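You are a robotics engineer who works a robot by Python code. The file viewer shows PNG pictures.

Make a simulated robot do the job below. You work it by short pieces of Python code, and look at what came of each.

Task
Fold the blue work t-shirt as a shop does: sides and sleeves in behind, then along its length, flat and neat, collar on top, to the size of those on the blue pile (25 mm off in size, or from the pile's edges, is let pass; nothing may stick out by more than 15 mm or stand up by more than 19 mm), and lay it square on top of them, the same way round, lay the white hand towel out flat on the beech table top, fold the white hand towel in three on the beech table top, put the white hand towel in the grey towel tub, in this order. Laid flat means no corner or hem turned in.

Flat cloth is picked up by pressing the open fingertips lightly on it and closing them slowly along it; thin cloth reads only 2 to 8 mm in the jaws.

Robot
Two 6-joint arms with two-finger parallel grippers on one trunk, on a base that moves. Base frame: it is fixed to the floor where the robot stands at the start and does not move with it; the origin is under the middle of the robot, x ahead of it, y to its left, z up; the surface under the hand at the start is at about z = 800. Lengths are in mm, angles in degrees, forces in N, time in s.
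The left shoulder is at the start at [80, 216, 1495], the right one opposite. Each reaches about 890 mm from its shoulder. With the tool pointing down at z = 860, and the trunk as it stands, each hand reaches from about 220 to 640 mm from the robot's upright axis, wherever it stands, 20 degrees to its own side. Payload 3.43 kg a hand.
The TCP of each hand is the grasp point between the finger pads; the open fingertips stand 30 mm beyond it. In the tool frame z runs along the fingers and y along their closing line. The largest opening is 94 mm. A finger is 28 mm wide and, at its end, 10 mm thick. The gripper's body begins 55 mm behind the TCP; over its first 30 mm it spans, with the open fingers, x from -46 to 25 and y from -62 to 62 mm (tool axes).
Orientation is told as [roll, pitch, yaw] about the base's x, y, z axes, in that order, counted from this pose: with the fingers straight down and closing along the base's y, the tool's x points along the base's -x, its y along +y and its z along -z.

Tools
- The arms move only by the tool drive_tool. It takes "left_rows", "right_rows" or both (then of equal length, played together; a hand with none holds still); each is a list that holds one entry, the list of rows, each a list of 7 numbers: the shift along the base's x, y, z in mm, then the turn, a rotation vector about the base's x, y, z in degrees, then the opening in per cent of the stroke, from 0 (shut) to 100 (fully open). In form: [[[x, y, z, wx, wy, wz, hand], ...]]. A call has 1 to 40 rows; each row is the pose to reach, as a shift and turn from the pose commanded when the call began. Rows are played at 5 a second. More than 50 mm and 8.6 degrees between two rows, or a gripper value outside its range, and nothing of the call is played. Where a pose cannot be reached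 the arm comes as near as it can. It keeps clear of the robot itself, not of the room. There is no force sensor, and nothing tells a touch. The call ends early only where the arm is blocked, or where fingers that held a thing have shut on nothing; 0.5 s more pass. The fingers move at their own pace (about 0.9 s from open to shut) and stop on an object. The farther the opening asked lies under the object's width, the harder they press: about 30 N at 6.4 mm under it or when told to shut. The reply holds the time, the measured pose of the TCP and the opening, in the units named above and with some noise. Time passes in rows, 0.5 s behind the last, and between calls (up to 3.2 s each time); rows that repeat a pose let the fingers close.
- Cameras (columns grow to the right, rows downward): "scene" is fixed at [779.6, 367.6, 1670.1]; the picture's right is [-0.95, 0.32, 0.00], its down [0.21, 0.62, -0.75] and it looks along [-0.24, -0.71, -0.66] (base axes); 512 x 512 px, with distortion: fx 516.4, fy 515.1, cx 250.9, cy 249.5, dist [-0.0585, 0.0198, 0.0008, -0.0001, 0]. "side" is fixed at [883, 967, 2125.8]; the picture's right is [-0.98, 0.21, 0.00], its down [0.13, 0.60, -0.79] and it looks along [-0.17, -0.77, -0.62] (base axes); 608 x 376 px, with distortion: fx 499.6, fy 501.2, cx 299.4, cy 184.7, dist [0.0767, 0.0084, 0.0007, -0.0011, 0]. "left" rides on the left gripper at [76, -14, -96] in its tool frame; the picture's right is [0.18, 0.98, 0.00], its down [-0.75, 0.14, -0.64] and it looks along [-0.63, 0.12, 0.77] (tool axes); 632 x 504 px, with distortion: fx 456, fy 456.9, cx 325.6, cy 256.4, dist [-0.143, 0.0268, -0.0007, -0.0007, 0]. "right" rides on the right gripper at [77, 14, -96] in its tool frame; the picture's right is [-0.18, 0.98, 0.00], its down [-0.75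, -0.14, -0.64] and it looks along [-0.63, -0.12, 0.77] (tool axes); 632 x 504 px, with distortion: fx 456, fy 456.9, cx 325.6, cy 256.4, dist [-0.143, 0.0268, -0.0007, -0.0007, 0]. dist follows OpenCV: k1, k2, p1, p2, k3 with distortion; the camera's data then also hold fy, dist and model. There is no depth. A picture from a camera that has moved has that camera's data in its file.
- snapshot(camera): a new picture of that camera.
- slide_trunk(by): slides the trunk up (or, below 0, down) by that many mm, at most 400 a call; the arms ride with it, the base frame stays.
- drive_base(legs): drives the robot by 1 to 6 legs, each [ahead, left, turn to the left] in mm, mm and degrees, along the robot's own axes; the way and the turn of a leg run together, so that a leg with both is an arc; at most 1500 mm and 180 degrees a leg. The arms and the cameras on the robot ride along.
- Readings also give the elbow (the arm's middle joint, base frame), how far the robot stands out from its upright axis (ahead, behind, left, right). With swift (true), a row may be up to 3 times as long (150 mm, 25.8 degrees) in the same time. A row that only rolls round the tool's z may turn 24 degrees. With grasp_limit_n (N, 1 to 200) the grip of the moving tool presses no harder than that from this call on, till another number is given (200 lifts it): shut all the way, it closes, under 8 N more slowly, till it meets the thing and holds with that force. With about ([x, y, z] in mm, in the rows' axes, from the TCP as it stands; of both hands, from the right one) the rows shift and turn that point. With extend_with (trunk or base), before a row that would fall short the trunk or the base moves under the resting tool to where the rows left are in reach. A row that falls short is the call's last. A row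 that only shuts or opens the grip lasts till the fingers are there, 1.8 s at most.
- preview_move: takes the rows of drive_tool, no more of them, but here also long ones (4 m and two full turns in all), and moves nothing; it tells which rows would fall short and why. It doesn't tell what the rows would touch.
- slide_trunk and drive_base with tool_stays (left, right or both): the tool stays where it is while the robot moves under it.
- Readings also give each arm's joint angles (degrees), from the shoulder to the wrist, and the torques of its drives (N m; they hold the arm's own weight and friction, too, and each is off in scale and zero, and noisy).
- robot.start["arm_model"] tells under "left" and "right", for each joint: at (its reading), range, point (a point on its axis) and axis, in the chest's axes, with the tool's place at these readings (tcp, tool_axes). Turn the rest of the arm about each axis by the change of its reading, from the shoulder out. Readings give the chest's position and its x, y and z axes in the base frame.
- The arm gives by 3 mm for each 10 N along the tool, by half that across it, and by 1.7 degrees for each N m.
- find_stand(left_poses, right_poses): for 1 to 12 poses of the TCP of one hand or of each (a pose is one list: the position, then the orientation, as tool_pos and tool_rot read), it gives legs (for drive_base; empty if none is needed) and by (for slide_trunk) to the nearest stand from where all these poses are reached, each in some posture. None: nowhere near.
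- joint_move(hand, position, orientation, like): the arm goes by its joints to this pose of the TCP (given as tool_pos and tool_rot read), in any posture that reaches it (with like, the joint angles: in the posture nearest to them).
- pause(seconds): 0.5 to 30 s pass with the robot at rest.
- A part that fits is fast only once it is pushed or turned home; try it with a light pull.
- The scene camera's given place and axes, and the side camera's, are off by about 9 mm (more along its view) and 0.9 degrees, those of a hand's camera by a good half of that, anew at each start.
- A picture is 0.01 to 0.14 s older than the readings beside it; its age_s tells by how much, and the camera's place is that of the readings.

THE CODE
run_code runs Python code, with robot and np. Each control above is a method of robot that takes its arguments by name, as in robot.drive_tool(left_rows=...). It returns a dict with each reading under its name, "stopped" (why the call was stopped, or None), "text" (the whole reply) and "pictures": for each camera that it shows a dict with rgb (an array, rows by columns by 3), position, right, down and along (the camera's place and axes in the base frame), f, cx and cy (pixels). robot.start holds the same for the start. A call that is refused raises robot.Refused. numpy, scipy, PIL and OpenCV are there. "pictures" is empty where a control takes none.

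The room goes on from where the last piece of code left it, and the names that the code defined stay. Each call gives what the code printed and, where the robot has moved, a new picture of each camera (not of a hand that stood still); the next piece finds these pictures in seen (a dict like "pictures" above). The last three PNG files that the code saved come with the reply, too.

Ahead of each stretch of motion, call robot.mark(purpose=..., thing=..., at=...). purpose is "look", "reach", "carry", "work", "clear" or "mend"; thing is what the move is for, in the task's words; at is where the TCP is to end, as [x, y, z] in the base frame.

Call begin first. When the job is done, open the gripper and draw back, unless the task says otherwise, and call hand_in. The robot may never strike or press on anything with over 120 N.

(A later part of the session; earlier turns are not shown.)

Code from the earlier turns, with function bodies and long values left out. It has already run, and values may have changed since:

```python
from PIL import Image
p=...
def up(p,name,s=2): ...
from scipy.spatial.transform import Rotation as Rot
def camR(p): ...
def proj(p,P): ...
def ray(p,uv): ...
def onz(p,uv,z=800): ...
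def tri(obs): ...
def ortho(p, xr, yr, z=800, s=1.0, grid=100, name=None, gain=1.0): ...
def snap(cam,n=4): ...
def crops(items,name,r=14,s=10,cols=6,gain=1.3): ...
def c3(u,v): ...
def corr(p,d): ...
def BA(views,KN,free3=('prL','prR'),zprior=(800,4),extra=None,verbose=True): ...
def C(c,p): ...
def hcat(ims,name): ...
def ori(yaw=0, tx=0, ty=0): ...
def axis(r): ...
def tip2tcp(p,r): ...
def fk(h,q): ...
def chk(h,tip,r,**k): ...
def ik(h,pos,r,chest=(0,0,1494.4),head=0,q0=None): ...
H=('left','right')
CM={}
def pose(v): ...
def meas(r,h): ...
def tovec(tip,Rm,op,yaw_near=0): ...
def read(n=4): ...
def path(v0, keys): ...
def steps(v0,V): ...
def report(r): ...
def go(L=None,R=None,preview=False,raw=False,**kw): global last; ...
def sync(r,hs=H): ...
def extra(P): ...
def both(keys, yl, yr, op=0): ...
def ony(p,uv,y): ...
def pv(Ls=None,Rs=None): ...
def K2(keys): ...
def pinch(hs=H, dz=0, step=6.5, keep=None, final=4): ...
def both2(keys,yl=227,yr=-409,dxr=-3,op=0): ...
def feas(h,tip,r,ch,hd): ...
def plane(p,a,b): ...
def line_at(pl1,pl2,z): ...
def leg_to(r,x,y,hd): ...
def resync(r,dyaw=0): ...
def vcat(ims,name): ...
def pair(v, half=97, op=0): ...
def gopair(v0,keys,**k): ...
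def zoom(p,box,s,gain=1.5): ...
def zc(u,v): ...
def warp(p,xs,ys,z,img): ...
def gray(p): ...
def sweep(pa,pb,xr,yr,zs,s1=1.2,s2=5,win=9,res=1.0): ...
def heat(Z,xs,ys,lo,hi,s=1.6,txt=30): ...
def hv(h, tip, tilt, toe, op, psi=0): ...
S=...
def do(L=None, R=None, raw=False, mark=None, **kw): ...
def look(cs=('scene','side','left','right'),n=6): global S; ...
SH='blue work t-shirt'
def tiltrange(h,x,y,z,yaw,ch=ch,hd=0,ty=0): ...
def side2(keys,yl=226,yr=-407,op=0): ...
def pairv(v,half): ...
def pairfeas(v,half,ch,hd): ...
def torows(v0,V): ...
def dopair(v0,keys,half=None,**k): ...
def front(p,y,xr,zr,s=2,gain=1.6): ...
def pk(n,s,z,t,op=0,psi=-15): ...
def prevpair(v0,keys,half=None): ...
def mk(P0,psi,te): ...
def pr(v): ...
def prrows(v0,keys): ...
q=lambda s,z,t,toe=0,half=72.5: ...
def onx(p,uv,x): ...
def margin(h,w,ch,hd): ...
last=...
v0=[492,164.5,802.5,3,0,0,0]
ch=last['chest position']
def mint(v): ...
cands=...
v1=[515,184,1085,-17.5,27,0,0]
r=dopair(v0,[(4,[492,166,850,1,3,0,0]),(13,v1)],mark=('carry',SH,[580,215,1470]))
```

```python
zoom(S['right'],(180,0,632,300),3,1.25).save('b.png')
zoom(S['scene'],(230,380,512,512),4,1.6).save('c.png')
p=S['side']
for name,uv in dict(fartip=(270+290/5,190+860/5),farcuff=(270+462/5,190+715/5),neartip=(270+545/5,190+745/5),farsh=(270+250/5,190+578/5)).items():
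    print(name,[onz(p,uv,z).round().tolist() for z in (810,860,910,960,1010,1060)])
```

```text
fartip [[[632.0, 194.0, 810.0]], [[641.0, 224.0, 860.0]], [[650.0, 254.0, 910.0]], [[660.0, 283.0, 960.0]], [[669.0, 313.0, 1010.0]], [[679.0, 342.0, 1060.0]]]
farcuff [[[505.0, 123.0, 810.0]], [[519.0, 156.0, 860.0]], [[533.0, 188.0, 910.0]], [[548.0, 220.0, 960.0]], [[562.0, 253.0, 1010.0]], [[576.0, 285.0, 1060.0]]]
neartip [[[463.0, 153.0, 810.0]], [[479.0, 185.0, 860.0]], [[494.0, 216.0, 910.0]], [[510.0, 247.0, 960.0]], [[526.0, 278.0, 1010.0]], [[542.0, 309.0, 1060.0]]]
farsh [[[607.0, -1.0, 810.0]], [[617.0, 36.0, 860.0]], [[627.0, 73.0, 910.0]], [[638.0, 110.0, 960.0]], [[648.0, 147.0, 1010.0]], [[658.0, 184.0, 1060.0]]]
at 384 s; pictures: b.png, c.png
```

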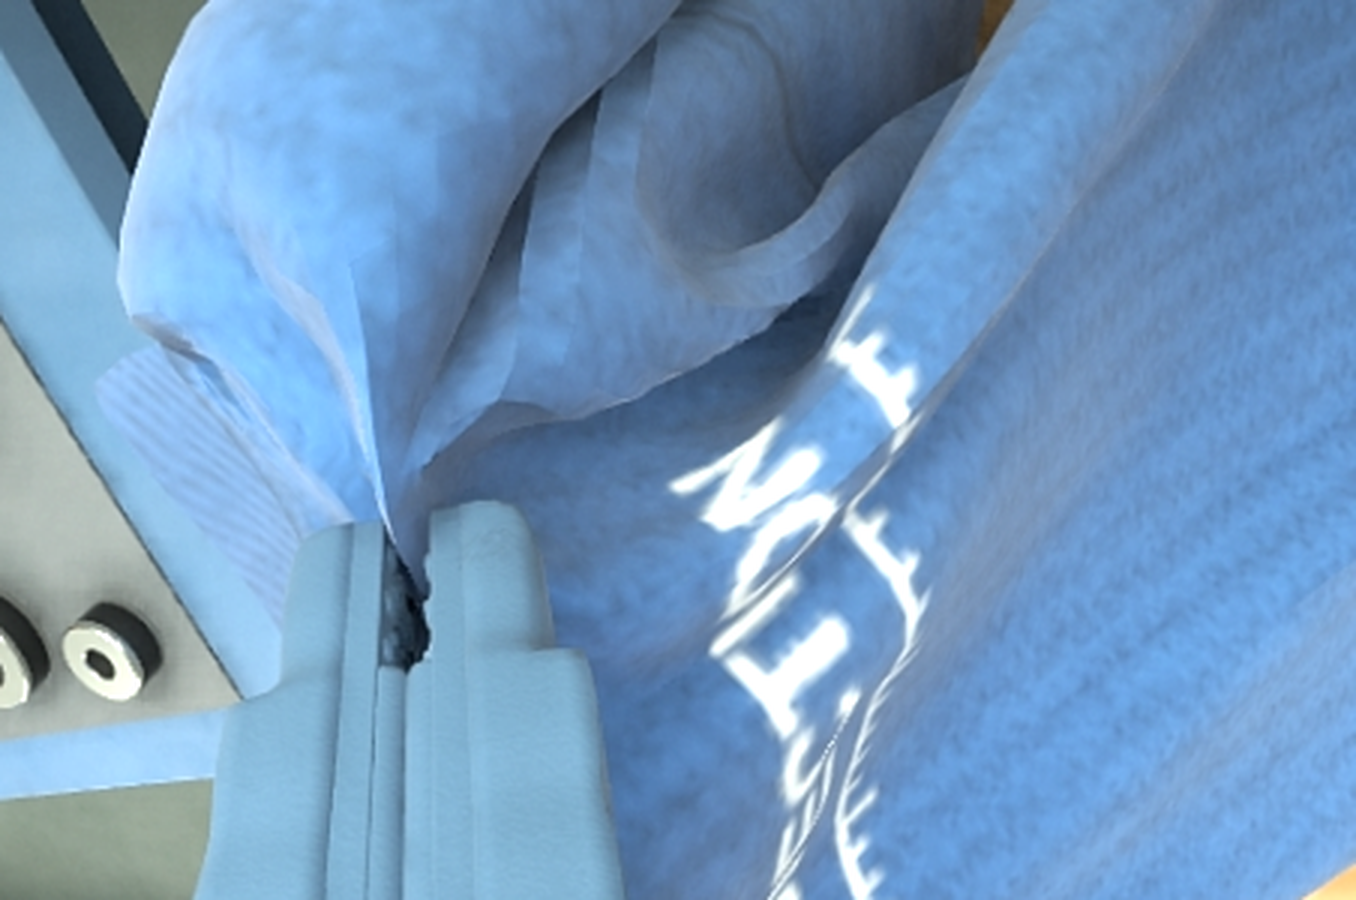

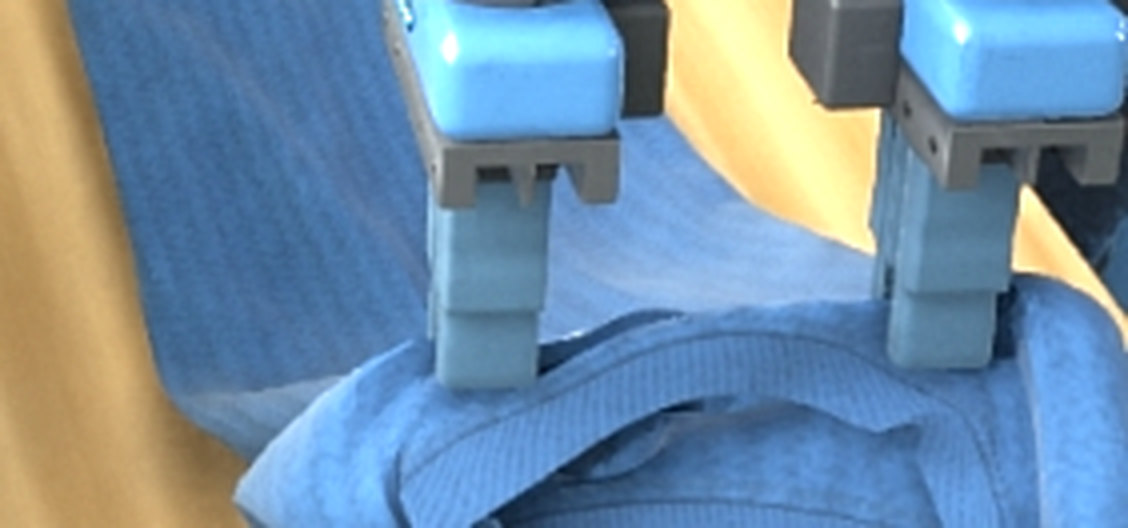

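```python
p=S['side']
for uv in [(645,735),(655,745),(672,745),(700,722),(740,682),(778,648),(745,628),(690,590),(660,515)]:
    print(uv,onz(p,(uv[0]/2,uv[1]/2),805).round())
print(last['text'][:900])
```

```text
(645, 735) [[650. 205. 805.]]
(655, 745) [[640. 222. 805.]]
(672, 745) [[617. 228. 805.]]
(700, 722) [[567. 202. 805.]]
(740, 682) [[490. 151. 805.]]
(778, 648) [[413. 106. 805.]]
(745, 628) [[451.  61. 805.]]
(690, 590) [[515. -29. 805.]]
(660, 515) [[ 521. -198.  805.]]
clock: 381.9
left_tool_pos: [446.4, 190.8, 1112.5]
left_tool_rot: [26.7, -0.2, -17.6]
left_grip_width: 4.9
left_joint angles: [-45.7, 29.4, 0.0, 94.2, -29.2, -115.2, -24.8]
left_joint torques: [-1.67, 20.47, 1.09, 6.0, -0.55, 0.02, 0.11]
left_elbow: [135.0, 140.0, 1151.0]
right_tool_pos: [575.7, 150.2, 1111.7]
right_tool_rot: [-27.1, -0.1, 162.5]
right_grip_width: 3.4
right_joint angles: [5.0, 19.4, 0.0, 110.5, 17.6, -107.4, -120.4]
right_joint torques: [0.22, 19.15, 0.35, 5.52, 0.29, 0.59, -0.14]
right_elbow: [324.0, -86.0, 1119.0]
left joints allow a turn about the tool's z of: [140.0, -190.0]
right joints allow a turn about the tool's z of: [290.0, -50.0]
trunk travel left (down, up): [-780.0, 60.0]
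robot x, y, heading: [-0.1, -52.9, 38.7]
stands out: [610.0, 400.0, 380.0, 350.0]
chest position: [-1.8, -51.9, 1448.6]
chest axes: [[0.7841, 0.6206, -0.0003], [-0.6206, 0.7841, 0.0], [0.0
at 384 s; pictures: none, as the robot has not moved
```

```python
v2=[580,215,1460,-48,70,0,0]
r=dopair(v1,[(7,[545,205,1260,-32,51,0,0]),(13,[570,215,1410,-42,66,0,0]),(18,v2)],mark=('carry',SH,[580,215,1470]))
if r:
    look()
    hcat([Image.fromarray(S[h]['rgb']) for h in H],'b.png')
    zoom(S['side'],(270,130,520,376),4,1.6).save('a.png')
```

```text
rows 18 {'left': array([32.6,  5.3]), 'right': array([31.7,  5.3])}
every row is in reach
t 388.4 stopped None chest [-1.7, -51.8, 1448.6] base [-0.1, -52.9, 38.7]
left is [ 534.6  264.9 1459.8  -48.1   51.7   46.7    4.6] err [ 0.1 -0.7 -0.2 -0.1 -0.3 -0.1] 
   q [-44.7, 51.8, 0.0, 109.1, -45.0, -97.1, -75.9] tq [-0.88, 24.06, 1.07, 3.88, -0.35, 1.18, 0.11]
right is [ 624.7  163.9 1460.2  132.3   51.9   47.     3.4] err [-0.8 -0.5  0.2  0.3 -0.1  0.1] 
   q [3.3, 46.0, 0.0, 133.7, 7.0, -109.6, -90.1] tq [0.1, 22.85, 0.47, 1.23, -0.18, 1.07, -0.1]
at 390 s; pictures: scene, right, left, side, b.png, a.png
```

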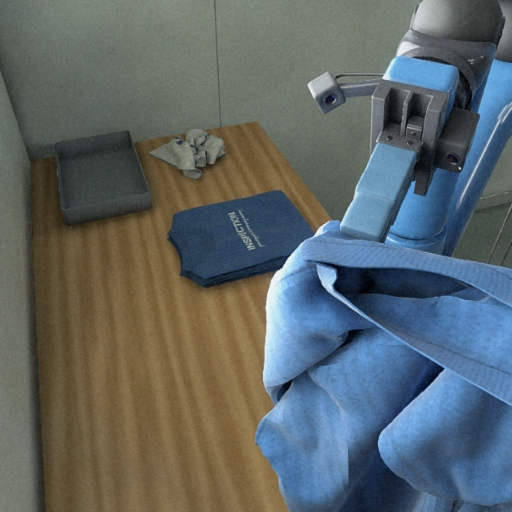

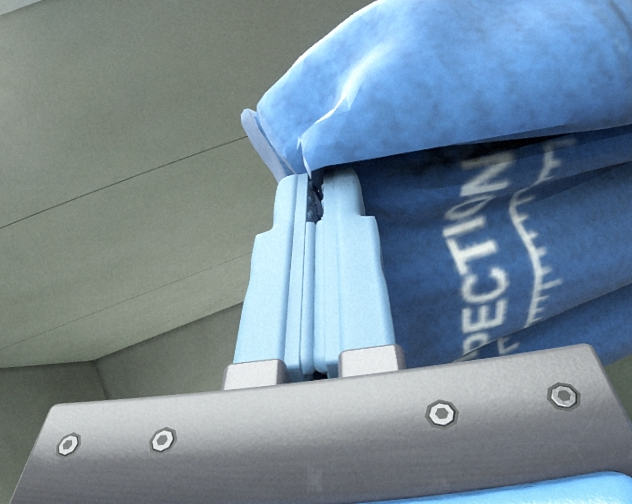

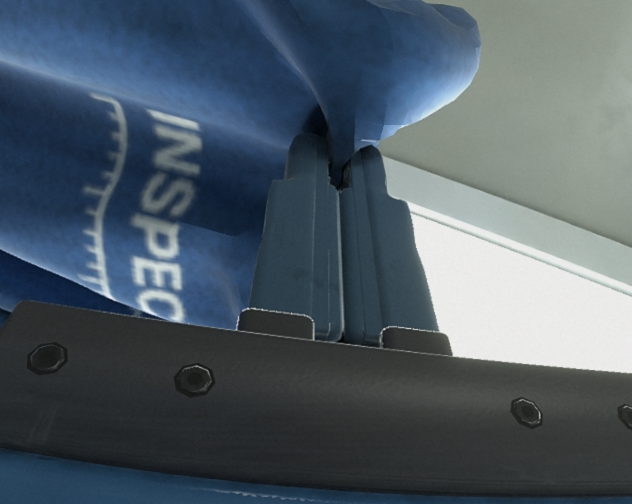

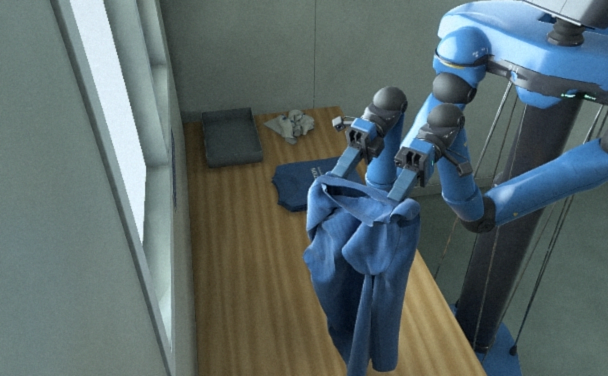

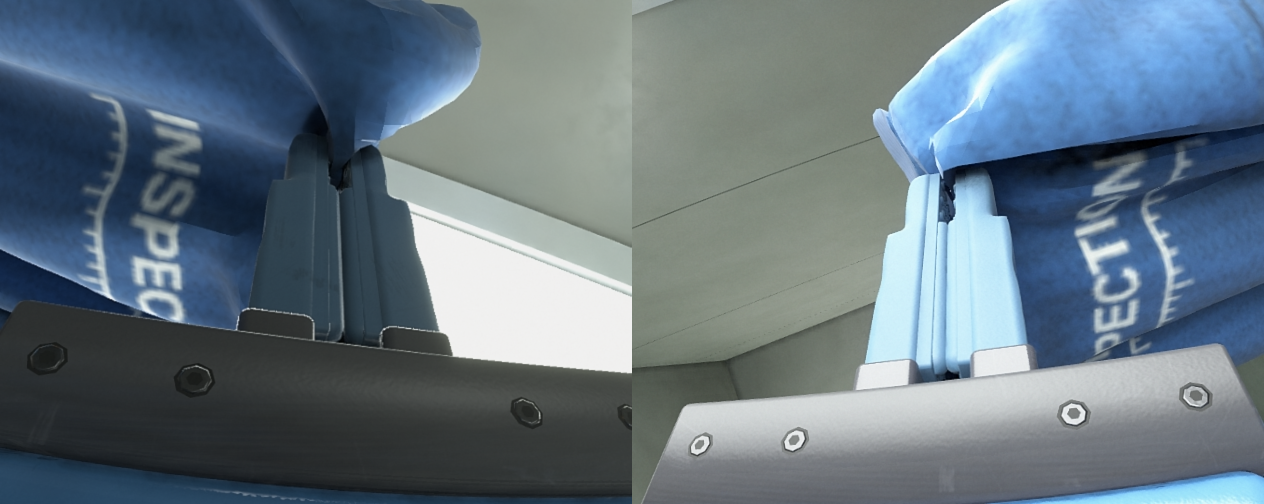

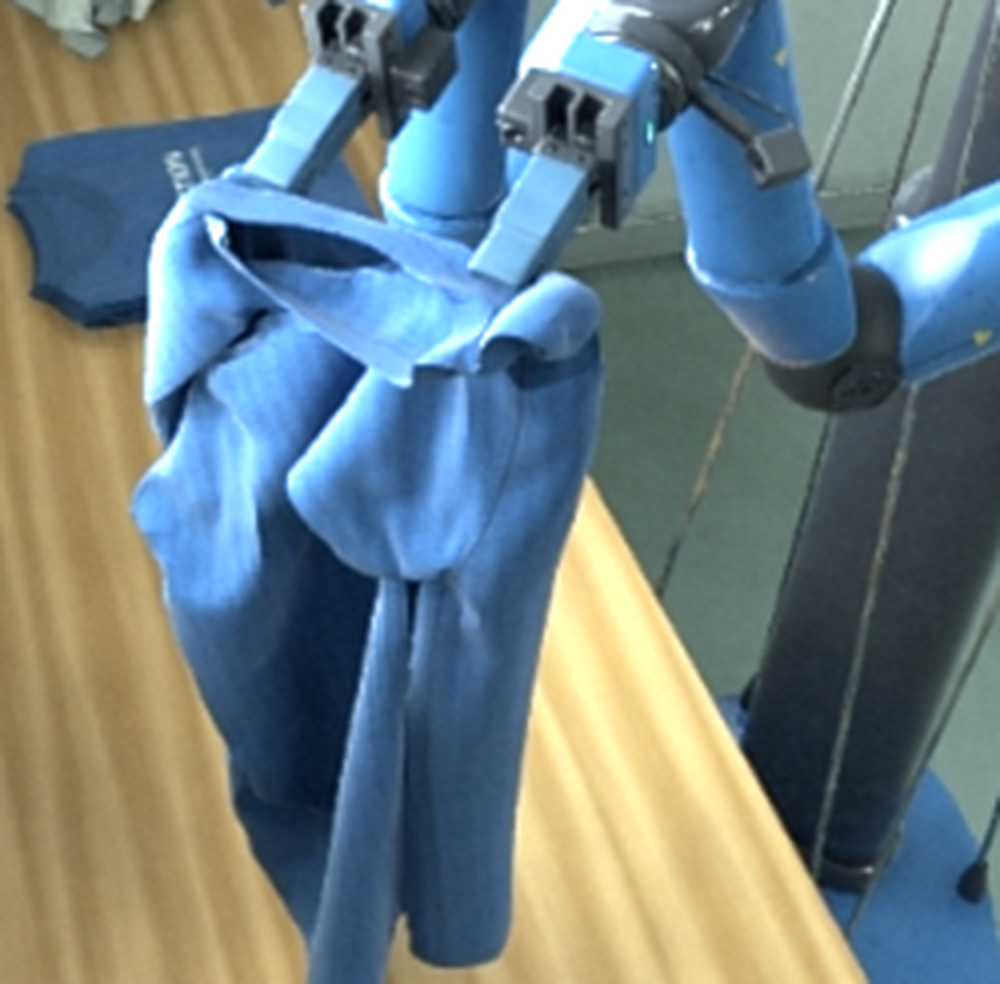

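```python
print(last['robot x, y, heading'],CM)
def prevfrom(vs,base,half=68,step=35):
    # preview world poses vs as they would be from 'base' (same heading), starting with a lead-in from the present pose
    b=last['robot x, y, heading']; V=[np.array(v2,float)]
    for v in vs:
        w=np.array(v,float); w[0]+=b[0]-base[0]; w[1]+=b[1]-base[1]; V.append(w)
    rows=[]; idx=[]
    for a,c in zip(V[:-1],V[1:]):
        n=int(max(np.linalg.norm(c[:3]-a[:3])/60,abs(c[3]-a[3])/10,abs(c[4]-a[4])/10))+1
        rows+=[a+(c-a)*(i+1)/n for i in range(n)]; idx.append(len(rows))
    P=[pairv(v,half) for v in rows]
    return idx,pv([p[0] for p in P],[p[1] for p in P])[:260]
vs=[[505,285,1440,-18,62,0,0],[480,180,1270,-15,52,0,0],[440,0,1090,-14,35,0,0],[400,-170,920,-13,12,0,0],[375,-270,830,-13,5,0,0]]
for base in [(-30,-280),(-30,-330),(-30,-380)]:
    print(base,prevfrom(vs,base))
vs2=[[440,0,1090,-14,35,0,0],[400,-170,920,-13,35,0,0],[375,-270,830,-13,35,0,0]]
for base in [(-30,-560),(-30,-620)]:
    print(base,prevfrom(vs2,base))
```

```text
[-0.1, -52.9, 38.7] {'left': array([ 534.5,  265.5, 1460. ,  -48. ,   52. ,   46.8,    0. ]), 'right': array([ 625.5,  164.5, 1460. ,  132. ,   52. ,   46.8,    0. ])}
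(-30, -280) ([6, 10, 15, 20, 23], "left hand would fall short: row 21, 22, 23 (row 21: the arm would meet the robot's body; short by 43.0 mm and 2.0 degrees; no clear posture reaches the last pose from here; it does with the base -71.0 mm ahead and -71.0 to the left; it does with the tool turne")
(-30, -330) ([6, 10, 15, 20, 23], "left hand would fall short: row 23 (row 23: the arm would meet the robot's body; short by 47.0 mm and 2.0 degrees; no clear posture reaches the last pose from here; it does with the base -100.0 mm ahead and 0.0 to the left; it does with the tool turned by [-15")
(-30, -380) ([7, 11, 16, 21, 24], 'every row is in reach')
(-30, -560) ([9, 14, 17], 'every row is in reach')
(-30, -620) ([9, 14, 17], 'every row is in reach')
at 390 s; pictures: scene, side
```

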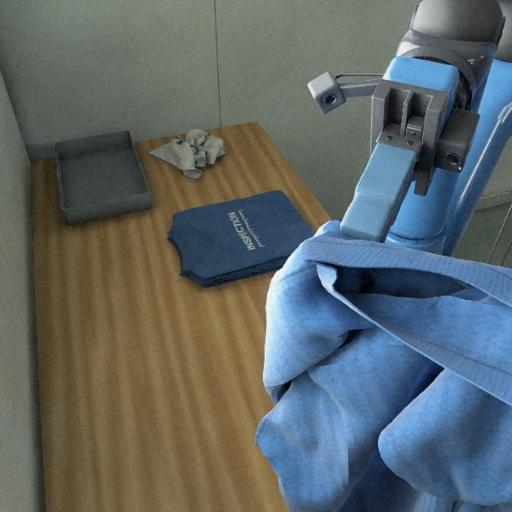

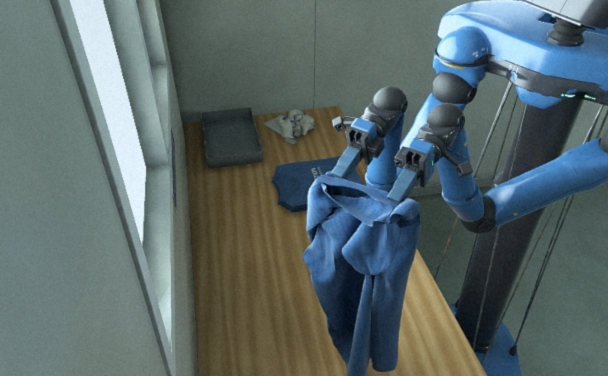

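```python
robot.mark(purpose='mend',thing=SH,at=[580,215,1470])
r=robot.drive_base(legs=[leg_to(last,-30,-380,38.7)],tool_stays='both'); print(r['stopped'],r['text'][:200])
r=robot.pause(seconds=0.5); last=r; report(r); resync(r,0)
look()
zoom(S['side'],(240,130,520,376),4,1.6).save('a.png')
```

```text
None clock: 397.1
left_tool_pos: [513.6, 244.0, 1470.8]
left_tool_rot: [69.7, 0.2, -48.0]
left_grip_width: 4.6
left_joint angles: [-8.1, 61.1, 0.0, 83.1, -11.4, -75.2, -83.1]
left_joint torques: [-1.08, 27
t 397.8 stopped None chest [-33.3, -381.3, 1448.6] base [-31.2, -382.2, 38.3]
left is [ 534.8  263.  1460.   -48.1   51.7   46.7    4.6] err [ 0.3 -2.6 -0.  -0.1 -0.3 -0.1] 
   q [-8.1, 61.1, 0.0, 83.1, -11.4, -75.2, -83.1] tq [-1.26, 26.8, 1.16, 6.2, -0.29, 1.13, 0.06]
right is [ 624.5  161.8 1460.3  132.2   51.9   47.     3.2] err [-1.  -2.6  0.3  0.2 -0.2  0.2] 
   q [-21.6, 66.4, 0.0, 69.6, -18.0, -68.0, -76.8] tq [0.04, 31.63, 0.23, 5.65, -0.58, 1.02, -0.13]
{'left': array([ 534.8,  263. , 1460. ,  -48.1,   51.7,   46.7,    0. ]), 'right': array([ 624.5,  161.8, 1460.3,  132.2,   51.9,   47. ,    0. ])}
at 398 s; pictures: scene, side, a.png
```

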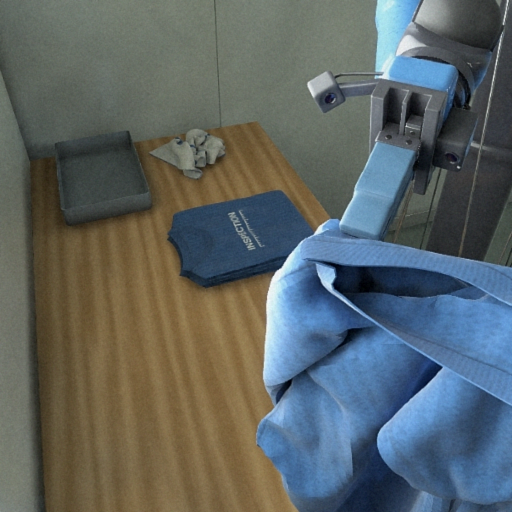

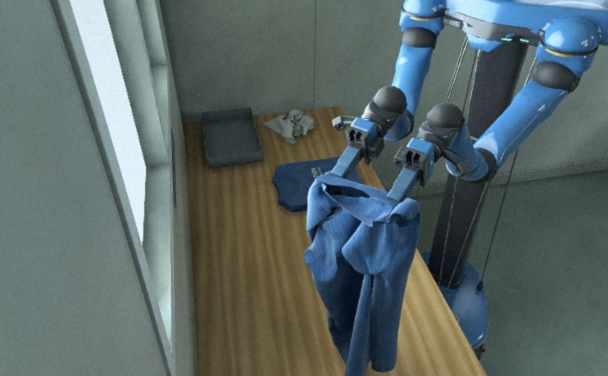

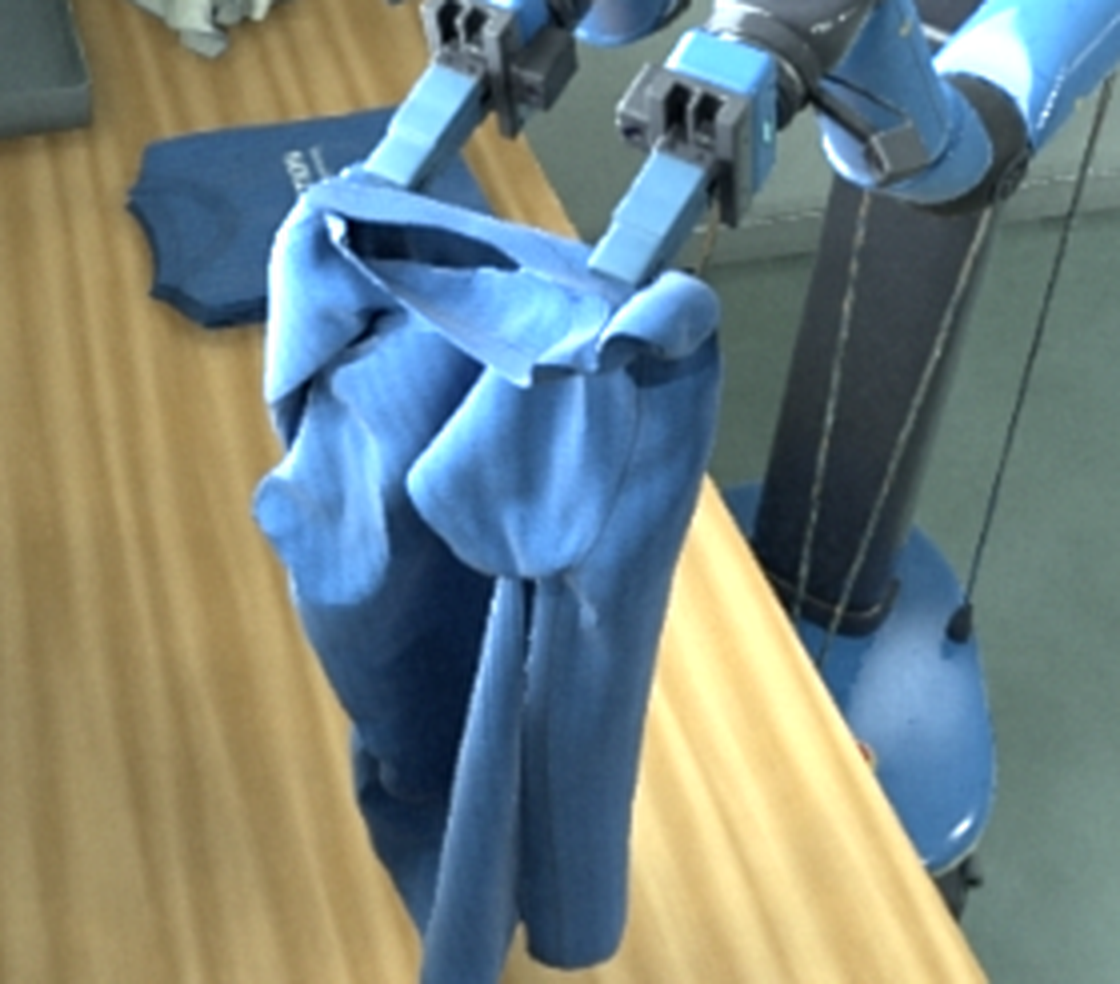

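```python
v2=[579.7,212.4,1460,-48,70,0,0]
v3=[440,-30,1090,-14,35,0,0]
r=dopair(v2,[(7,[510,285,1440,-19,62,0,0]),(10,[502,255,1385,-16,59,0,0]),(15,[474,120,1245,-15,50,0,0]),(22,v3)],mark=('mend',SH,[440,-30,1115]))
if r:
    look()
    zoom(S['side'],(260,170,520,376),4,1.6).save('a.png')
```

```text
rows 22 {'left': array([42.8,  6. ]), 'right': array([42.5,  6. ])}
every row is in reach
t 403.1 stopped None chest [-33.3, -381.6, 1448.6] base [-31.2, -382.2, 38.3]
left is [ 374.4  -14.1 1090.2  -14.     8.3   34.2    4.4] err [ 0.4 -0.5  0.2  0.  -0.2  0.3] 
   q [-36.2, 21.7, 0.0, 104.3, -36.3, -110.7, -34.0] tq [-1.53, 18.43, 1.09, 6.23, -0.62, 0.15, 0.07]
right is [ 505.9  -46.8 1090.4  166.1    8.6   33.8    3.1] err [-0.  -0.3  0.4  0.1  0.1 -0.1] 
   q [-7.9, 21.9, 0.0, 104.2, 16.3, -94.6, -113.8] tq [-0.2, 20.7, 0.17, 5.14, 0.03, 0.59, -0.14]
at 404 s; pictures: scene, right, left, side, a.png
```

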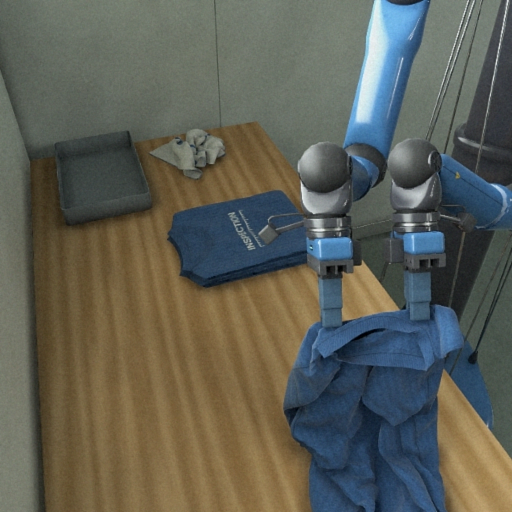

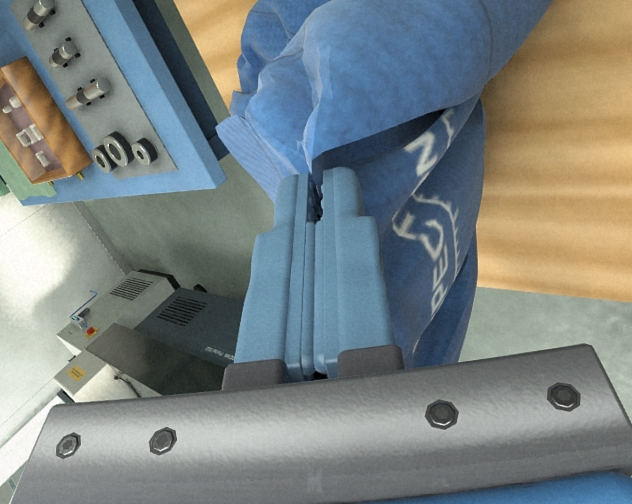

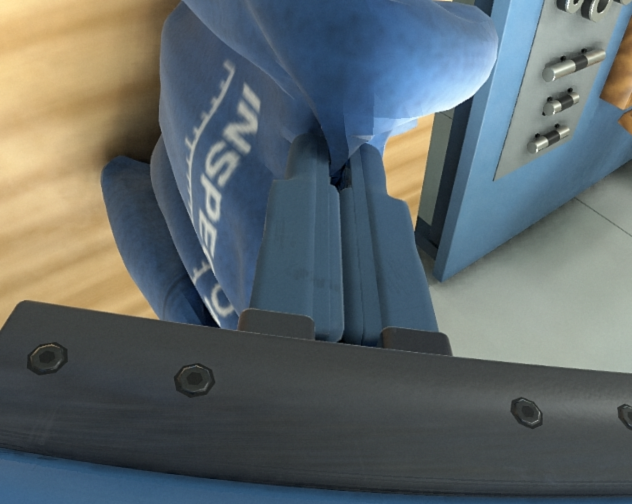

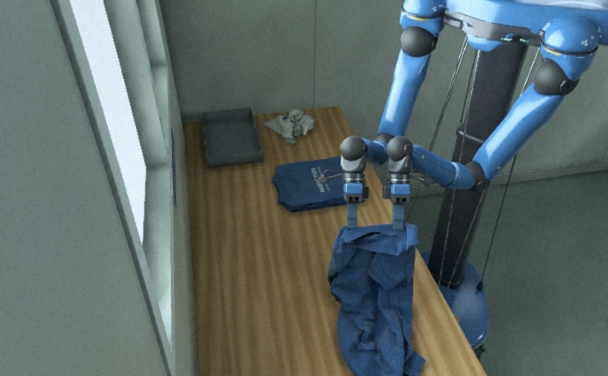

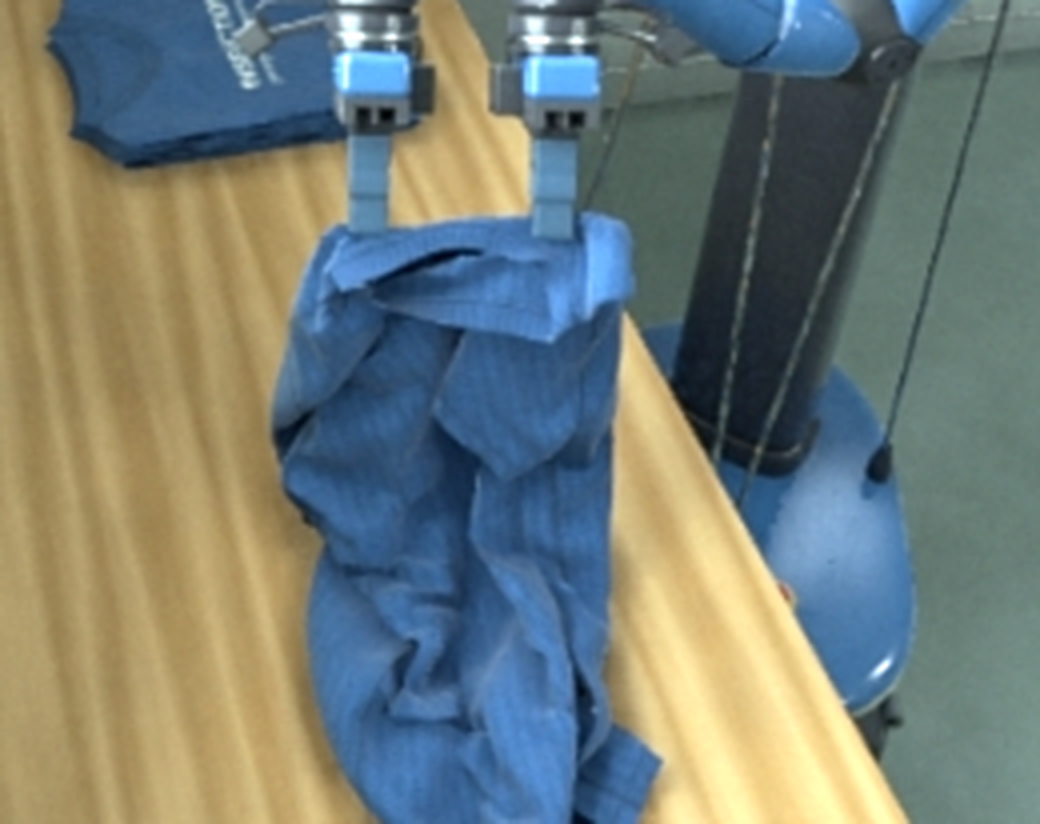

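```python
v4=[392,-300,835,-10,8,0,0]
r=dopair(v3,[(7,[412,-200,950,-12,17,0,0]),(13,v4)],mark=('mend',SH,[392,-300,865]))
if r:
    look()
    A=ortho(S['side'],(200,750),(-480,340),z=812,s=1.5,gain=1.4,name='a.png')
    B=ortho(S['scene'],(200,750),(-480,340),z=812,s=1.5,gain=1.4,name='b.png')
```

```text
rows 13 {'left': array([40.8,  3.5]), 'right': array([40.2,  3.5])}
left hand would fall short: row 11, 12, 13 (row 11: the arm would meet the robot's body; short by 7.0 mm and 0.0 degrees; no clear posture reaches the last pose from here; it does with the base -71.0 mm ahead and -71.0 to the left; it does with the tool turned by [-15.0, 3.0, 0.0] degrees about the base axes; with extend_with the robot looks for a place from which the rows are in reach)
at 404 s; pictures: scene, side
```

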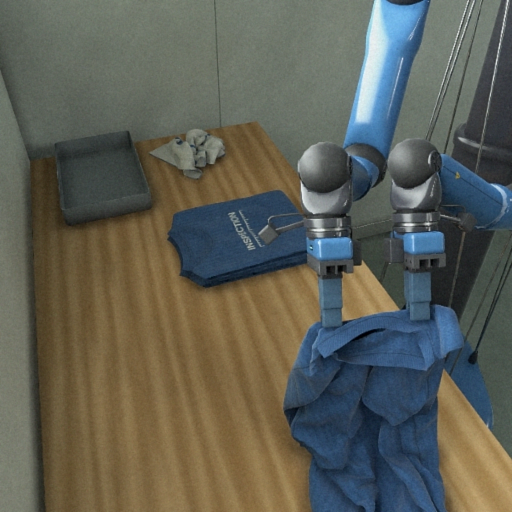

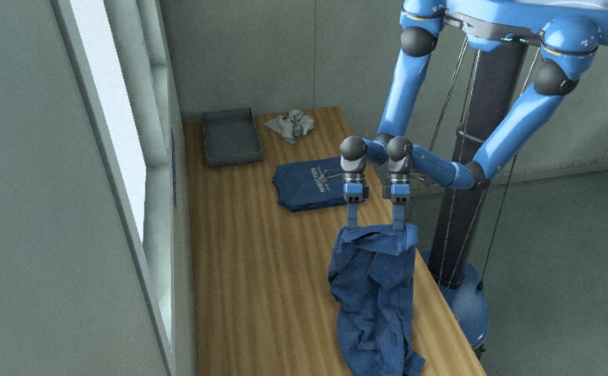

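```python
for v4 in ([425,-300,835,-10,3,0,0],[445,-300,835,-12,0,0,0],[450,-285,835,-14,0,0,0]):
    keys=[(7,[(440+v4[0])/2,-195,950,-13,15,0,0]),(13,v4)]
    t=prevpair(v3,keys); print(v4,t[:120])
    if 'every row' in t: break
if 'every row' in t:
    r=dopair(v3,keys,mark=('mend',SH,[v4[0],v4[1],865]))
    look()
    A=ortho(S['side'],(200,750),(-480,340),z=812,s=1.5,gain=1.4,name='a.png')
    B=ortho(S['scene'],(200,750),(-480,340),z=812,s=1.5,gain=1.4,name='b.png')
```

```text
[425, -300, 835, -10, 3, 0, 0] every row is in reach
rows 13 {'left': array([39.4,  3.8]), 'right': array([39.1,  3.8])}
every row is in reach
t 406.6 stopped None chest [-33.3, -381.6, 1448.6] base [-31.2, -382.2, 38.3]
left is [ 357.8 -288.5  835.3   -9.9    0.7    3.2    4.2] err [-0.2 -0.3  0.3  0.1  0.1  0.3] 
   q [-55.2, 21.1, 0.0, 65.9, -3.3, -87.2, 7.0] tq [-1.84, 17.44, 1.14, 6.7, 0.27, -0.22, 0.08]
right is [ 491.5 -312.   835.5  169.9    0.6    2.8    3.1] err [-0.4 -0.2  0.5 -0.1  0.1 -0.1] 
   q [9.8, 2.3, 0.0, 91.1, 2.2, -91.6, -141.2] tq [-0.43, 12.71, 0.25, 6.01, -0.25, 0.1, -0.03]
at 407 s; pictures: scene, right, left, side, a.png, b.png
```

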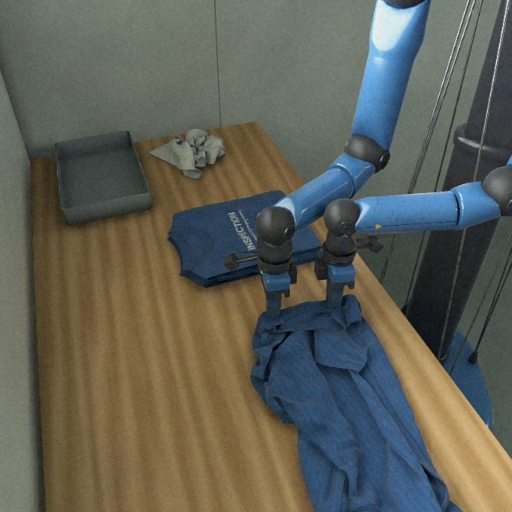

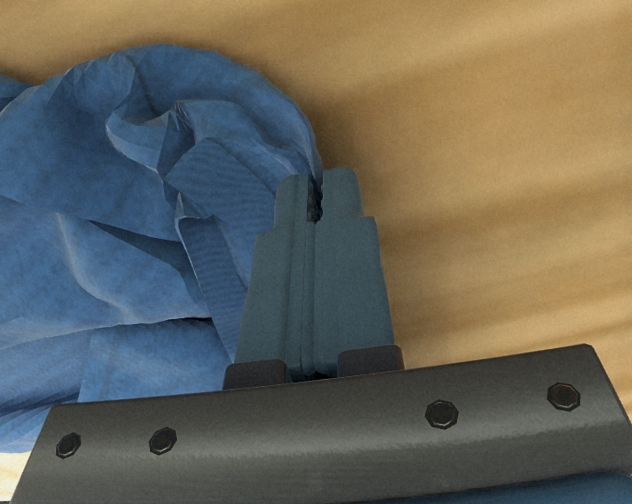

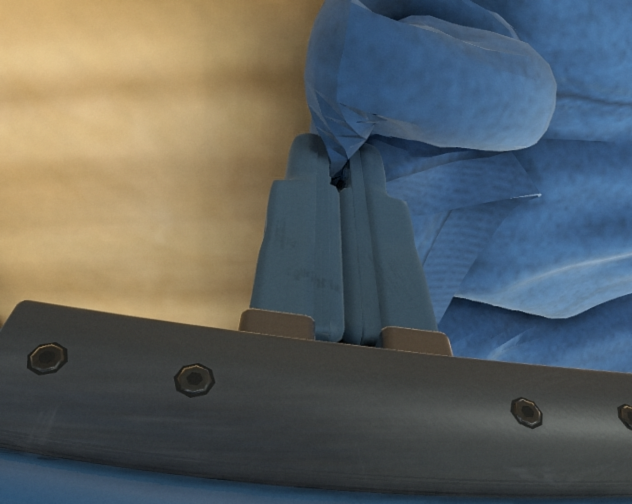

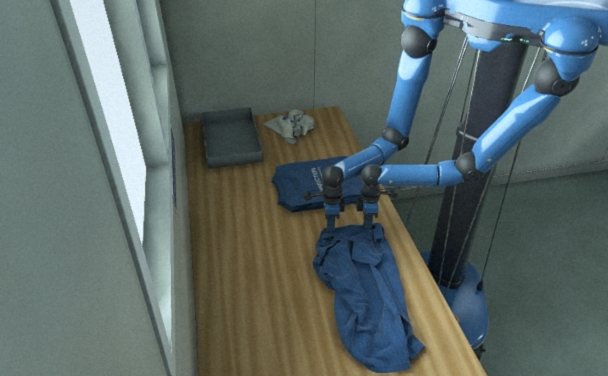

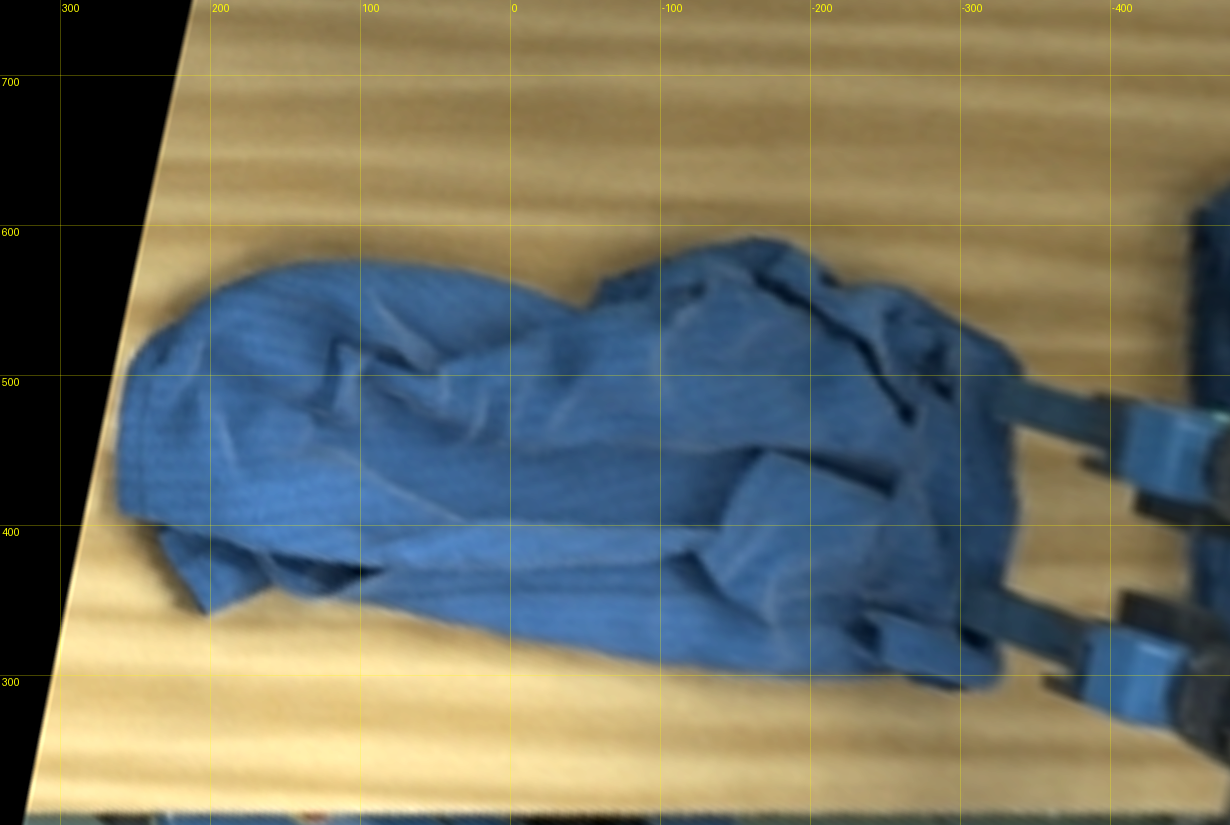

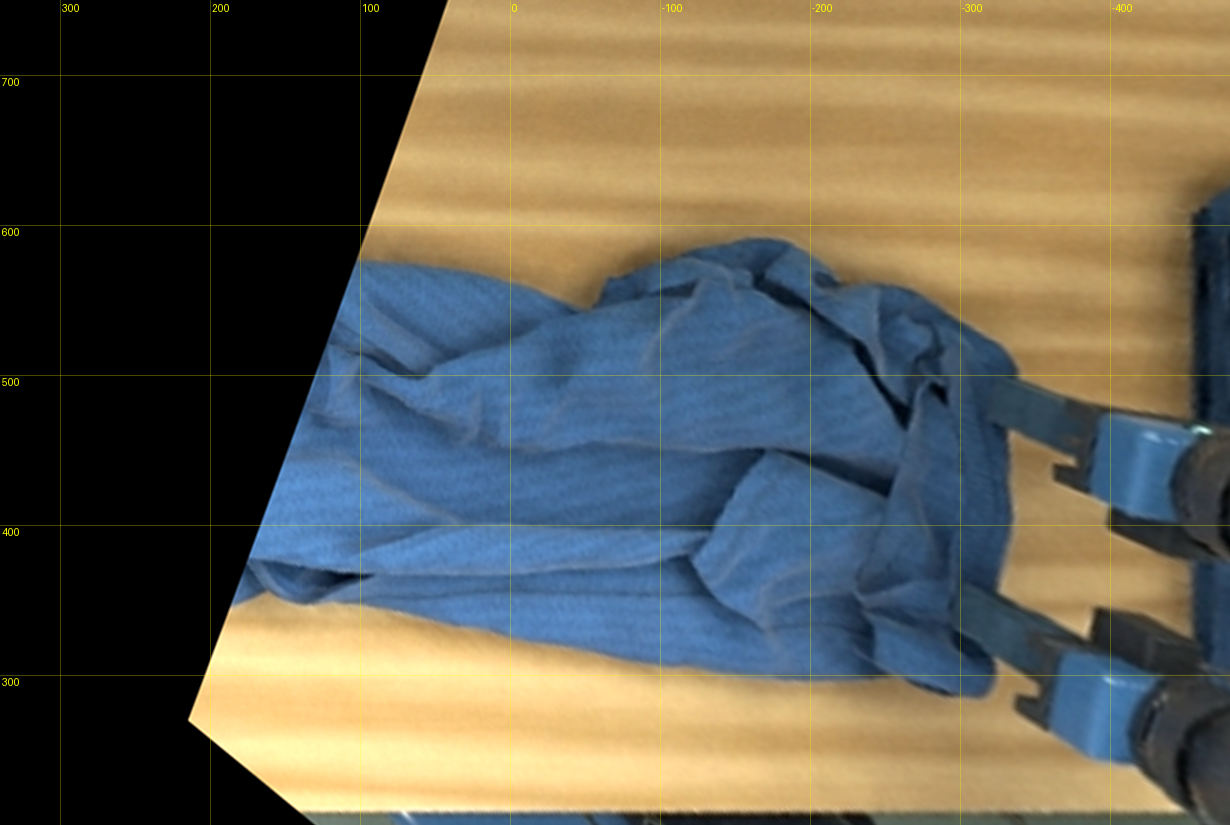

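```python
L0,R0=CM['left'].copy(),CM['right'].copy()
def mod(v,**k):
    w=np.array(v,float).copy()
    for i,n in enumerate(['x','y','z','yaw','tx','ty','op']):
        if n in k: w[i]=k[n]
        if 'd'+n in k: w[i]+=k['d'+n]
    return w
# end poses as they are to stand after the base has gone to (-100,-20,0)
st=(-100,-20,0); b=last['robot x, y, heading']
def tocur(v,st,b):
    rel=Rot.from_euler('z',-st[2],degrees=True).apply([v[0]-st[0],v[1]-st[1],0]); R_=Rot.from_euler('z',b[2],degrees=True)
    p=R_.apply(rel)[:2]+b[:2]; t=Rot.from_euler('z',b[2]-st[2],degrees=True).apply([v[4],v[5],0])
    return np.array([p[0],p[1],v[2],v[3]+b[2]-st[2],t[0],t[1],v[6]])
Le=tocur([350,215,930,-90,0,0,60],st,b); Re=tocur([390,-250,930,90,0,0,60],st,b); print(Le,Re)
Lk=[(4,mod(L0,dy=-4,dz=-8,op=45)),(8,mod(L0,dy=5,dx=5,z=905,op=60)),(19,Le)]
Rk=[(4,mod(R0,dy=-4,dz=-8,op=45)),(8,mod(R0,dy=-5,dx=5,z=905,op=60)),(19,Re)]
r=do(Lk,Rk,mark=('mend',SH,[350,215,960]))
if r:
    r=robot.drive_base(legs=[leg_to(last,*st)]); print(r['stopped'])
    r=robot.pause(seconds=0.5); h0=last['robot x, y, heading'][2]; last=r; report(r); resync(r,r['robot x, y, heading'][2]-h0)
    look()
    A=ortho(S['side'],(200,750),(-480,340),z=812,s=1.5,gain=1.4,name='a.png')
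    Image.fromarray(S['left']['rgb']).resize((1264,1008),Image.BICUBIC).save('b.png')
    Image.fromarray(S['right']['rgb']).resize((1264,1008),Image.BICUBIC).save('c.png')
```

```text
[176.3  81.1 930.  -51.7   0.    0.   60. ] [ 495.9 -259.   930.   128.3    0.     0.    60. ]
steps too long left 55.1 5.7
at 407 s; pictures: none, as the robot has not moved
```

```python
Lk[-1]=(22,Le); Rk[-1]=(22,Re)
r=do(Lk,Rk,mark=('mend',SH,[350,215,960]))
if r:
    r=robot.drive_base(legs=[leg_to(last,*st)]); print(r['stopped'])
    r=robot.pause(seconds=0.5); h0=last['robot x, y, heading'][2]; last=r; report(r); resync(r,r['robot x, y, heading'][2]-h0)
    look()
    A=ortho(S['side'],(200,750),(-480,340),z=812,s=1.5,gain=1.4,name='a.png')
    Image.fromarray(S['left']['rgb']).resize((1264,1008),Image.BICUBIC).save('b.png')
    Image.fromarray(S['right']['rgb']).resize((1264,1008),Image.BICUBIC).save('c.png')
```

```text
rows 22 {'left': array([43.1,  4.4]), 'right': array([26.6,  4.4])}
every row is in reach
t 411.8 stopped None chest [-33.6, -381.8, 1448.6] base [-31.2, -382.2, 38.3]
left is [175.9  80.9 930.8 -51.5   0.3   0.1  59.8] err [-0.4 -0.3  0.8  0.2  0.3  0.1] 
   q [2.7, 3.7, 0.0, 106.8, 0.1, -110.2, -92.5] tq [-2.16, 12.86, 1.07, 6.31, -0.06, 0.01, 0.15]
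right is [ 495.1 -259.4  930.8  128.4    0.1    0.1   60. ] err [-0.7 -0.4  0.8  0.1  0.1  0.1] 
   q [2.4, 9.8, 0.0, 99.2, 0.0, -108.8, -92.4] tq [-0.54, 15.53, 0.21, 5.61, 0.01, -0.06, -0.12]
None
t 415.2 stopped None chest [-102.8, -18.0, 1448.6] base [-100.6, -16.8, -0.1]
left is [348.7 214.2 930.4 -89.9   0.3  -0.1  59.8] err [172.4 133.1   0.4 -38.2   0.3  -0.1] 
   q [2.6, 3.7, 0.0, 106.7, 0.1, -110.1, -92.4] tq [-1.61, 12.85, 1.02, 6.62, 0.03, -0.07, 0.11]
right is [ 387.6 -250.6  930.8   90.1    0.1    0.    60. ] err [-108.3    8.4    0.8  -38.2    0.1    0. ] 
   q [2.4, 9.8, 0.0, 99.2, 0.1, -108.8, -92.4] tq [-0.59, 15.39, 0.23, 5.5, 0.0, -0.04, -0.11]
{'left': array([348.7, 214.2, 930.4, -89.9,   0.3,  -0.1,  60. ]), 'right': array([ 387.6, -250.6,  930.8,   90.1,    0.1,    0. ,   60. ])}
at 415 s; pictures: scene, right, left, side, a.png, b.png, c.png
```

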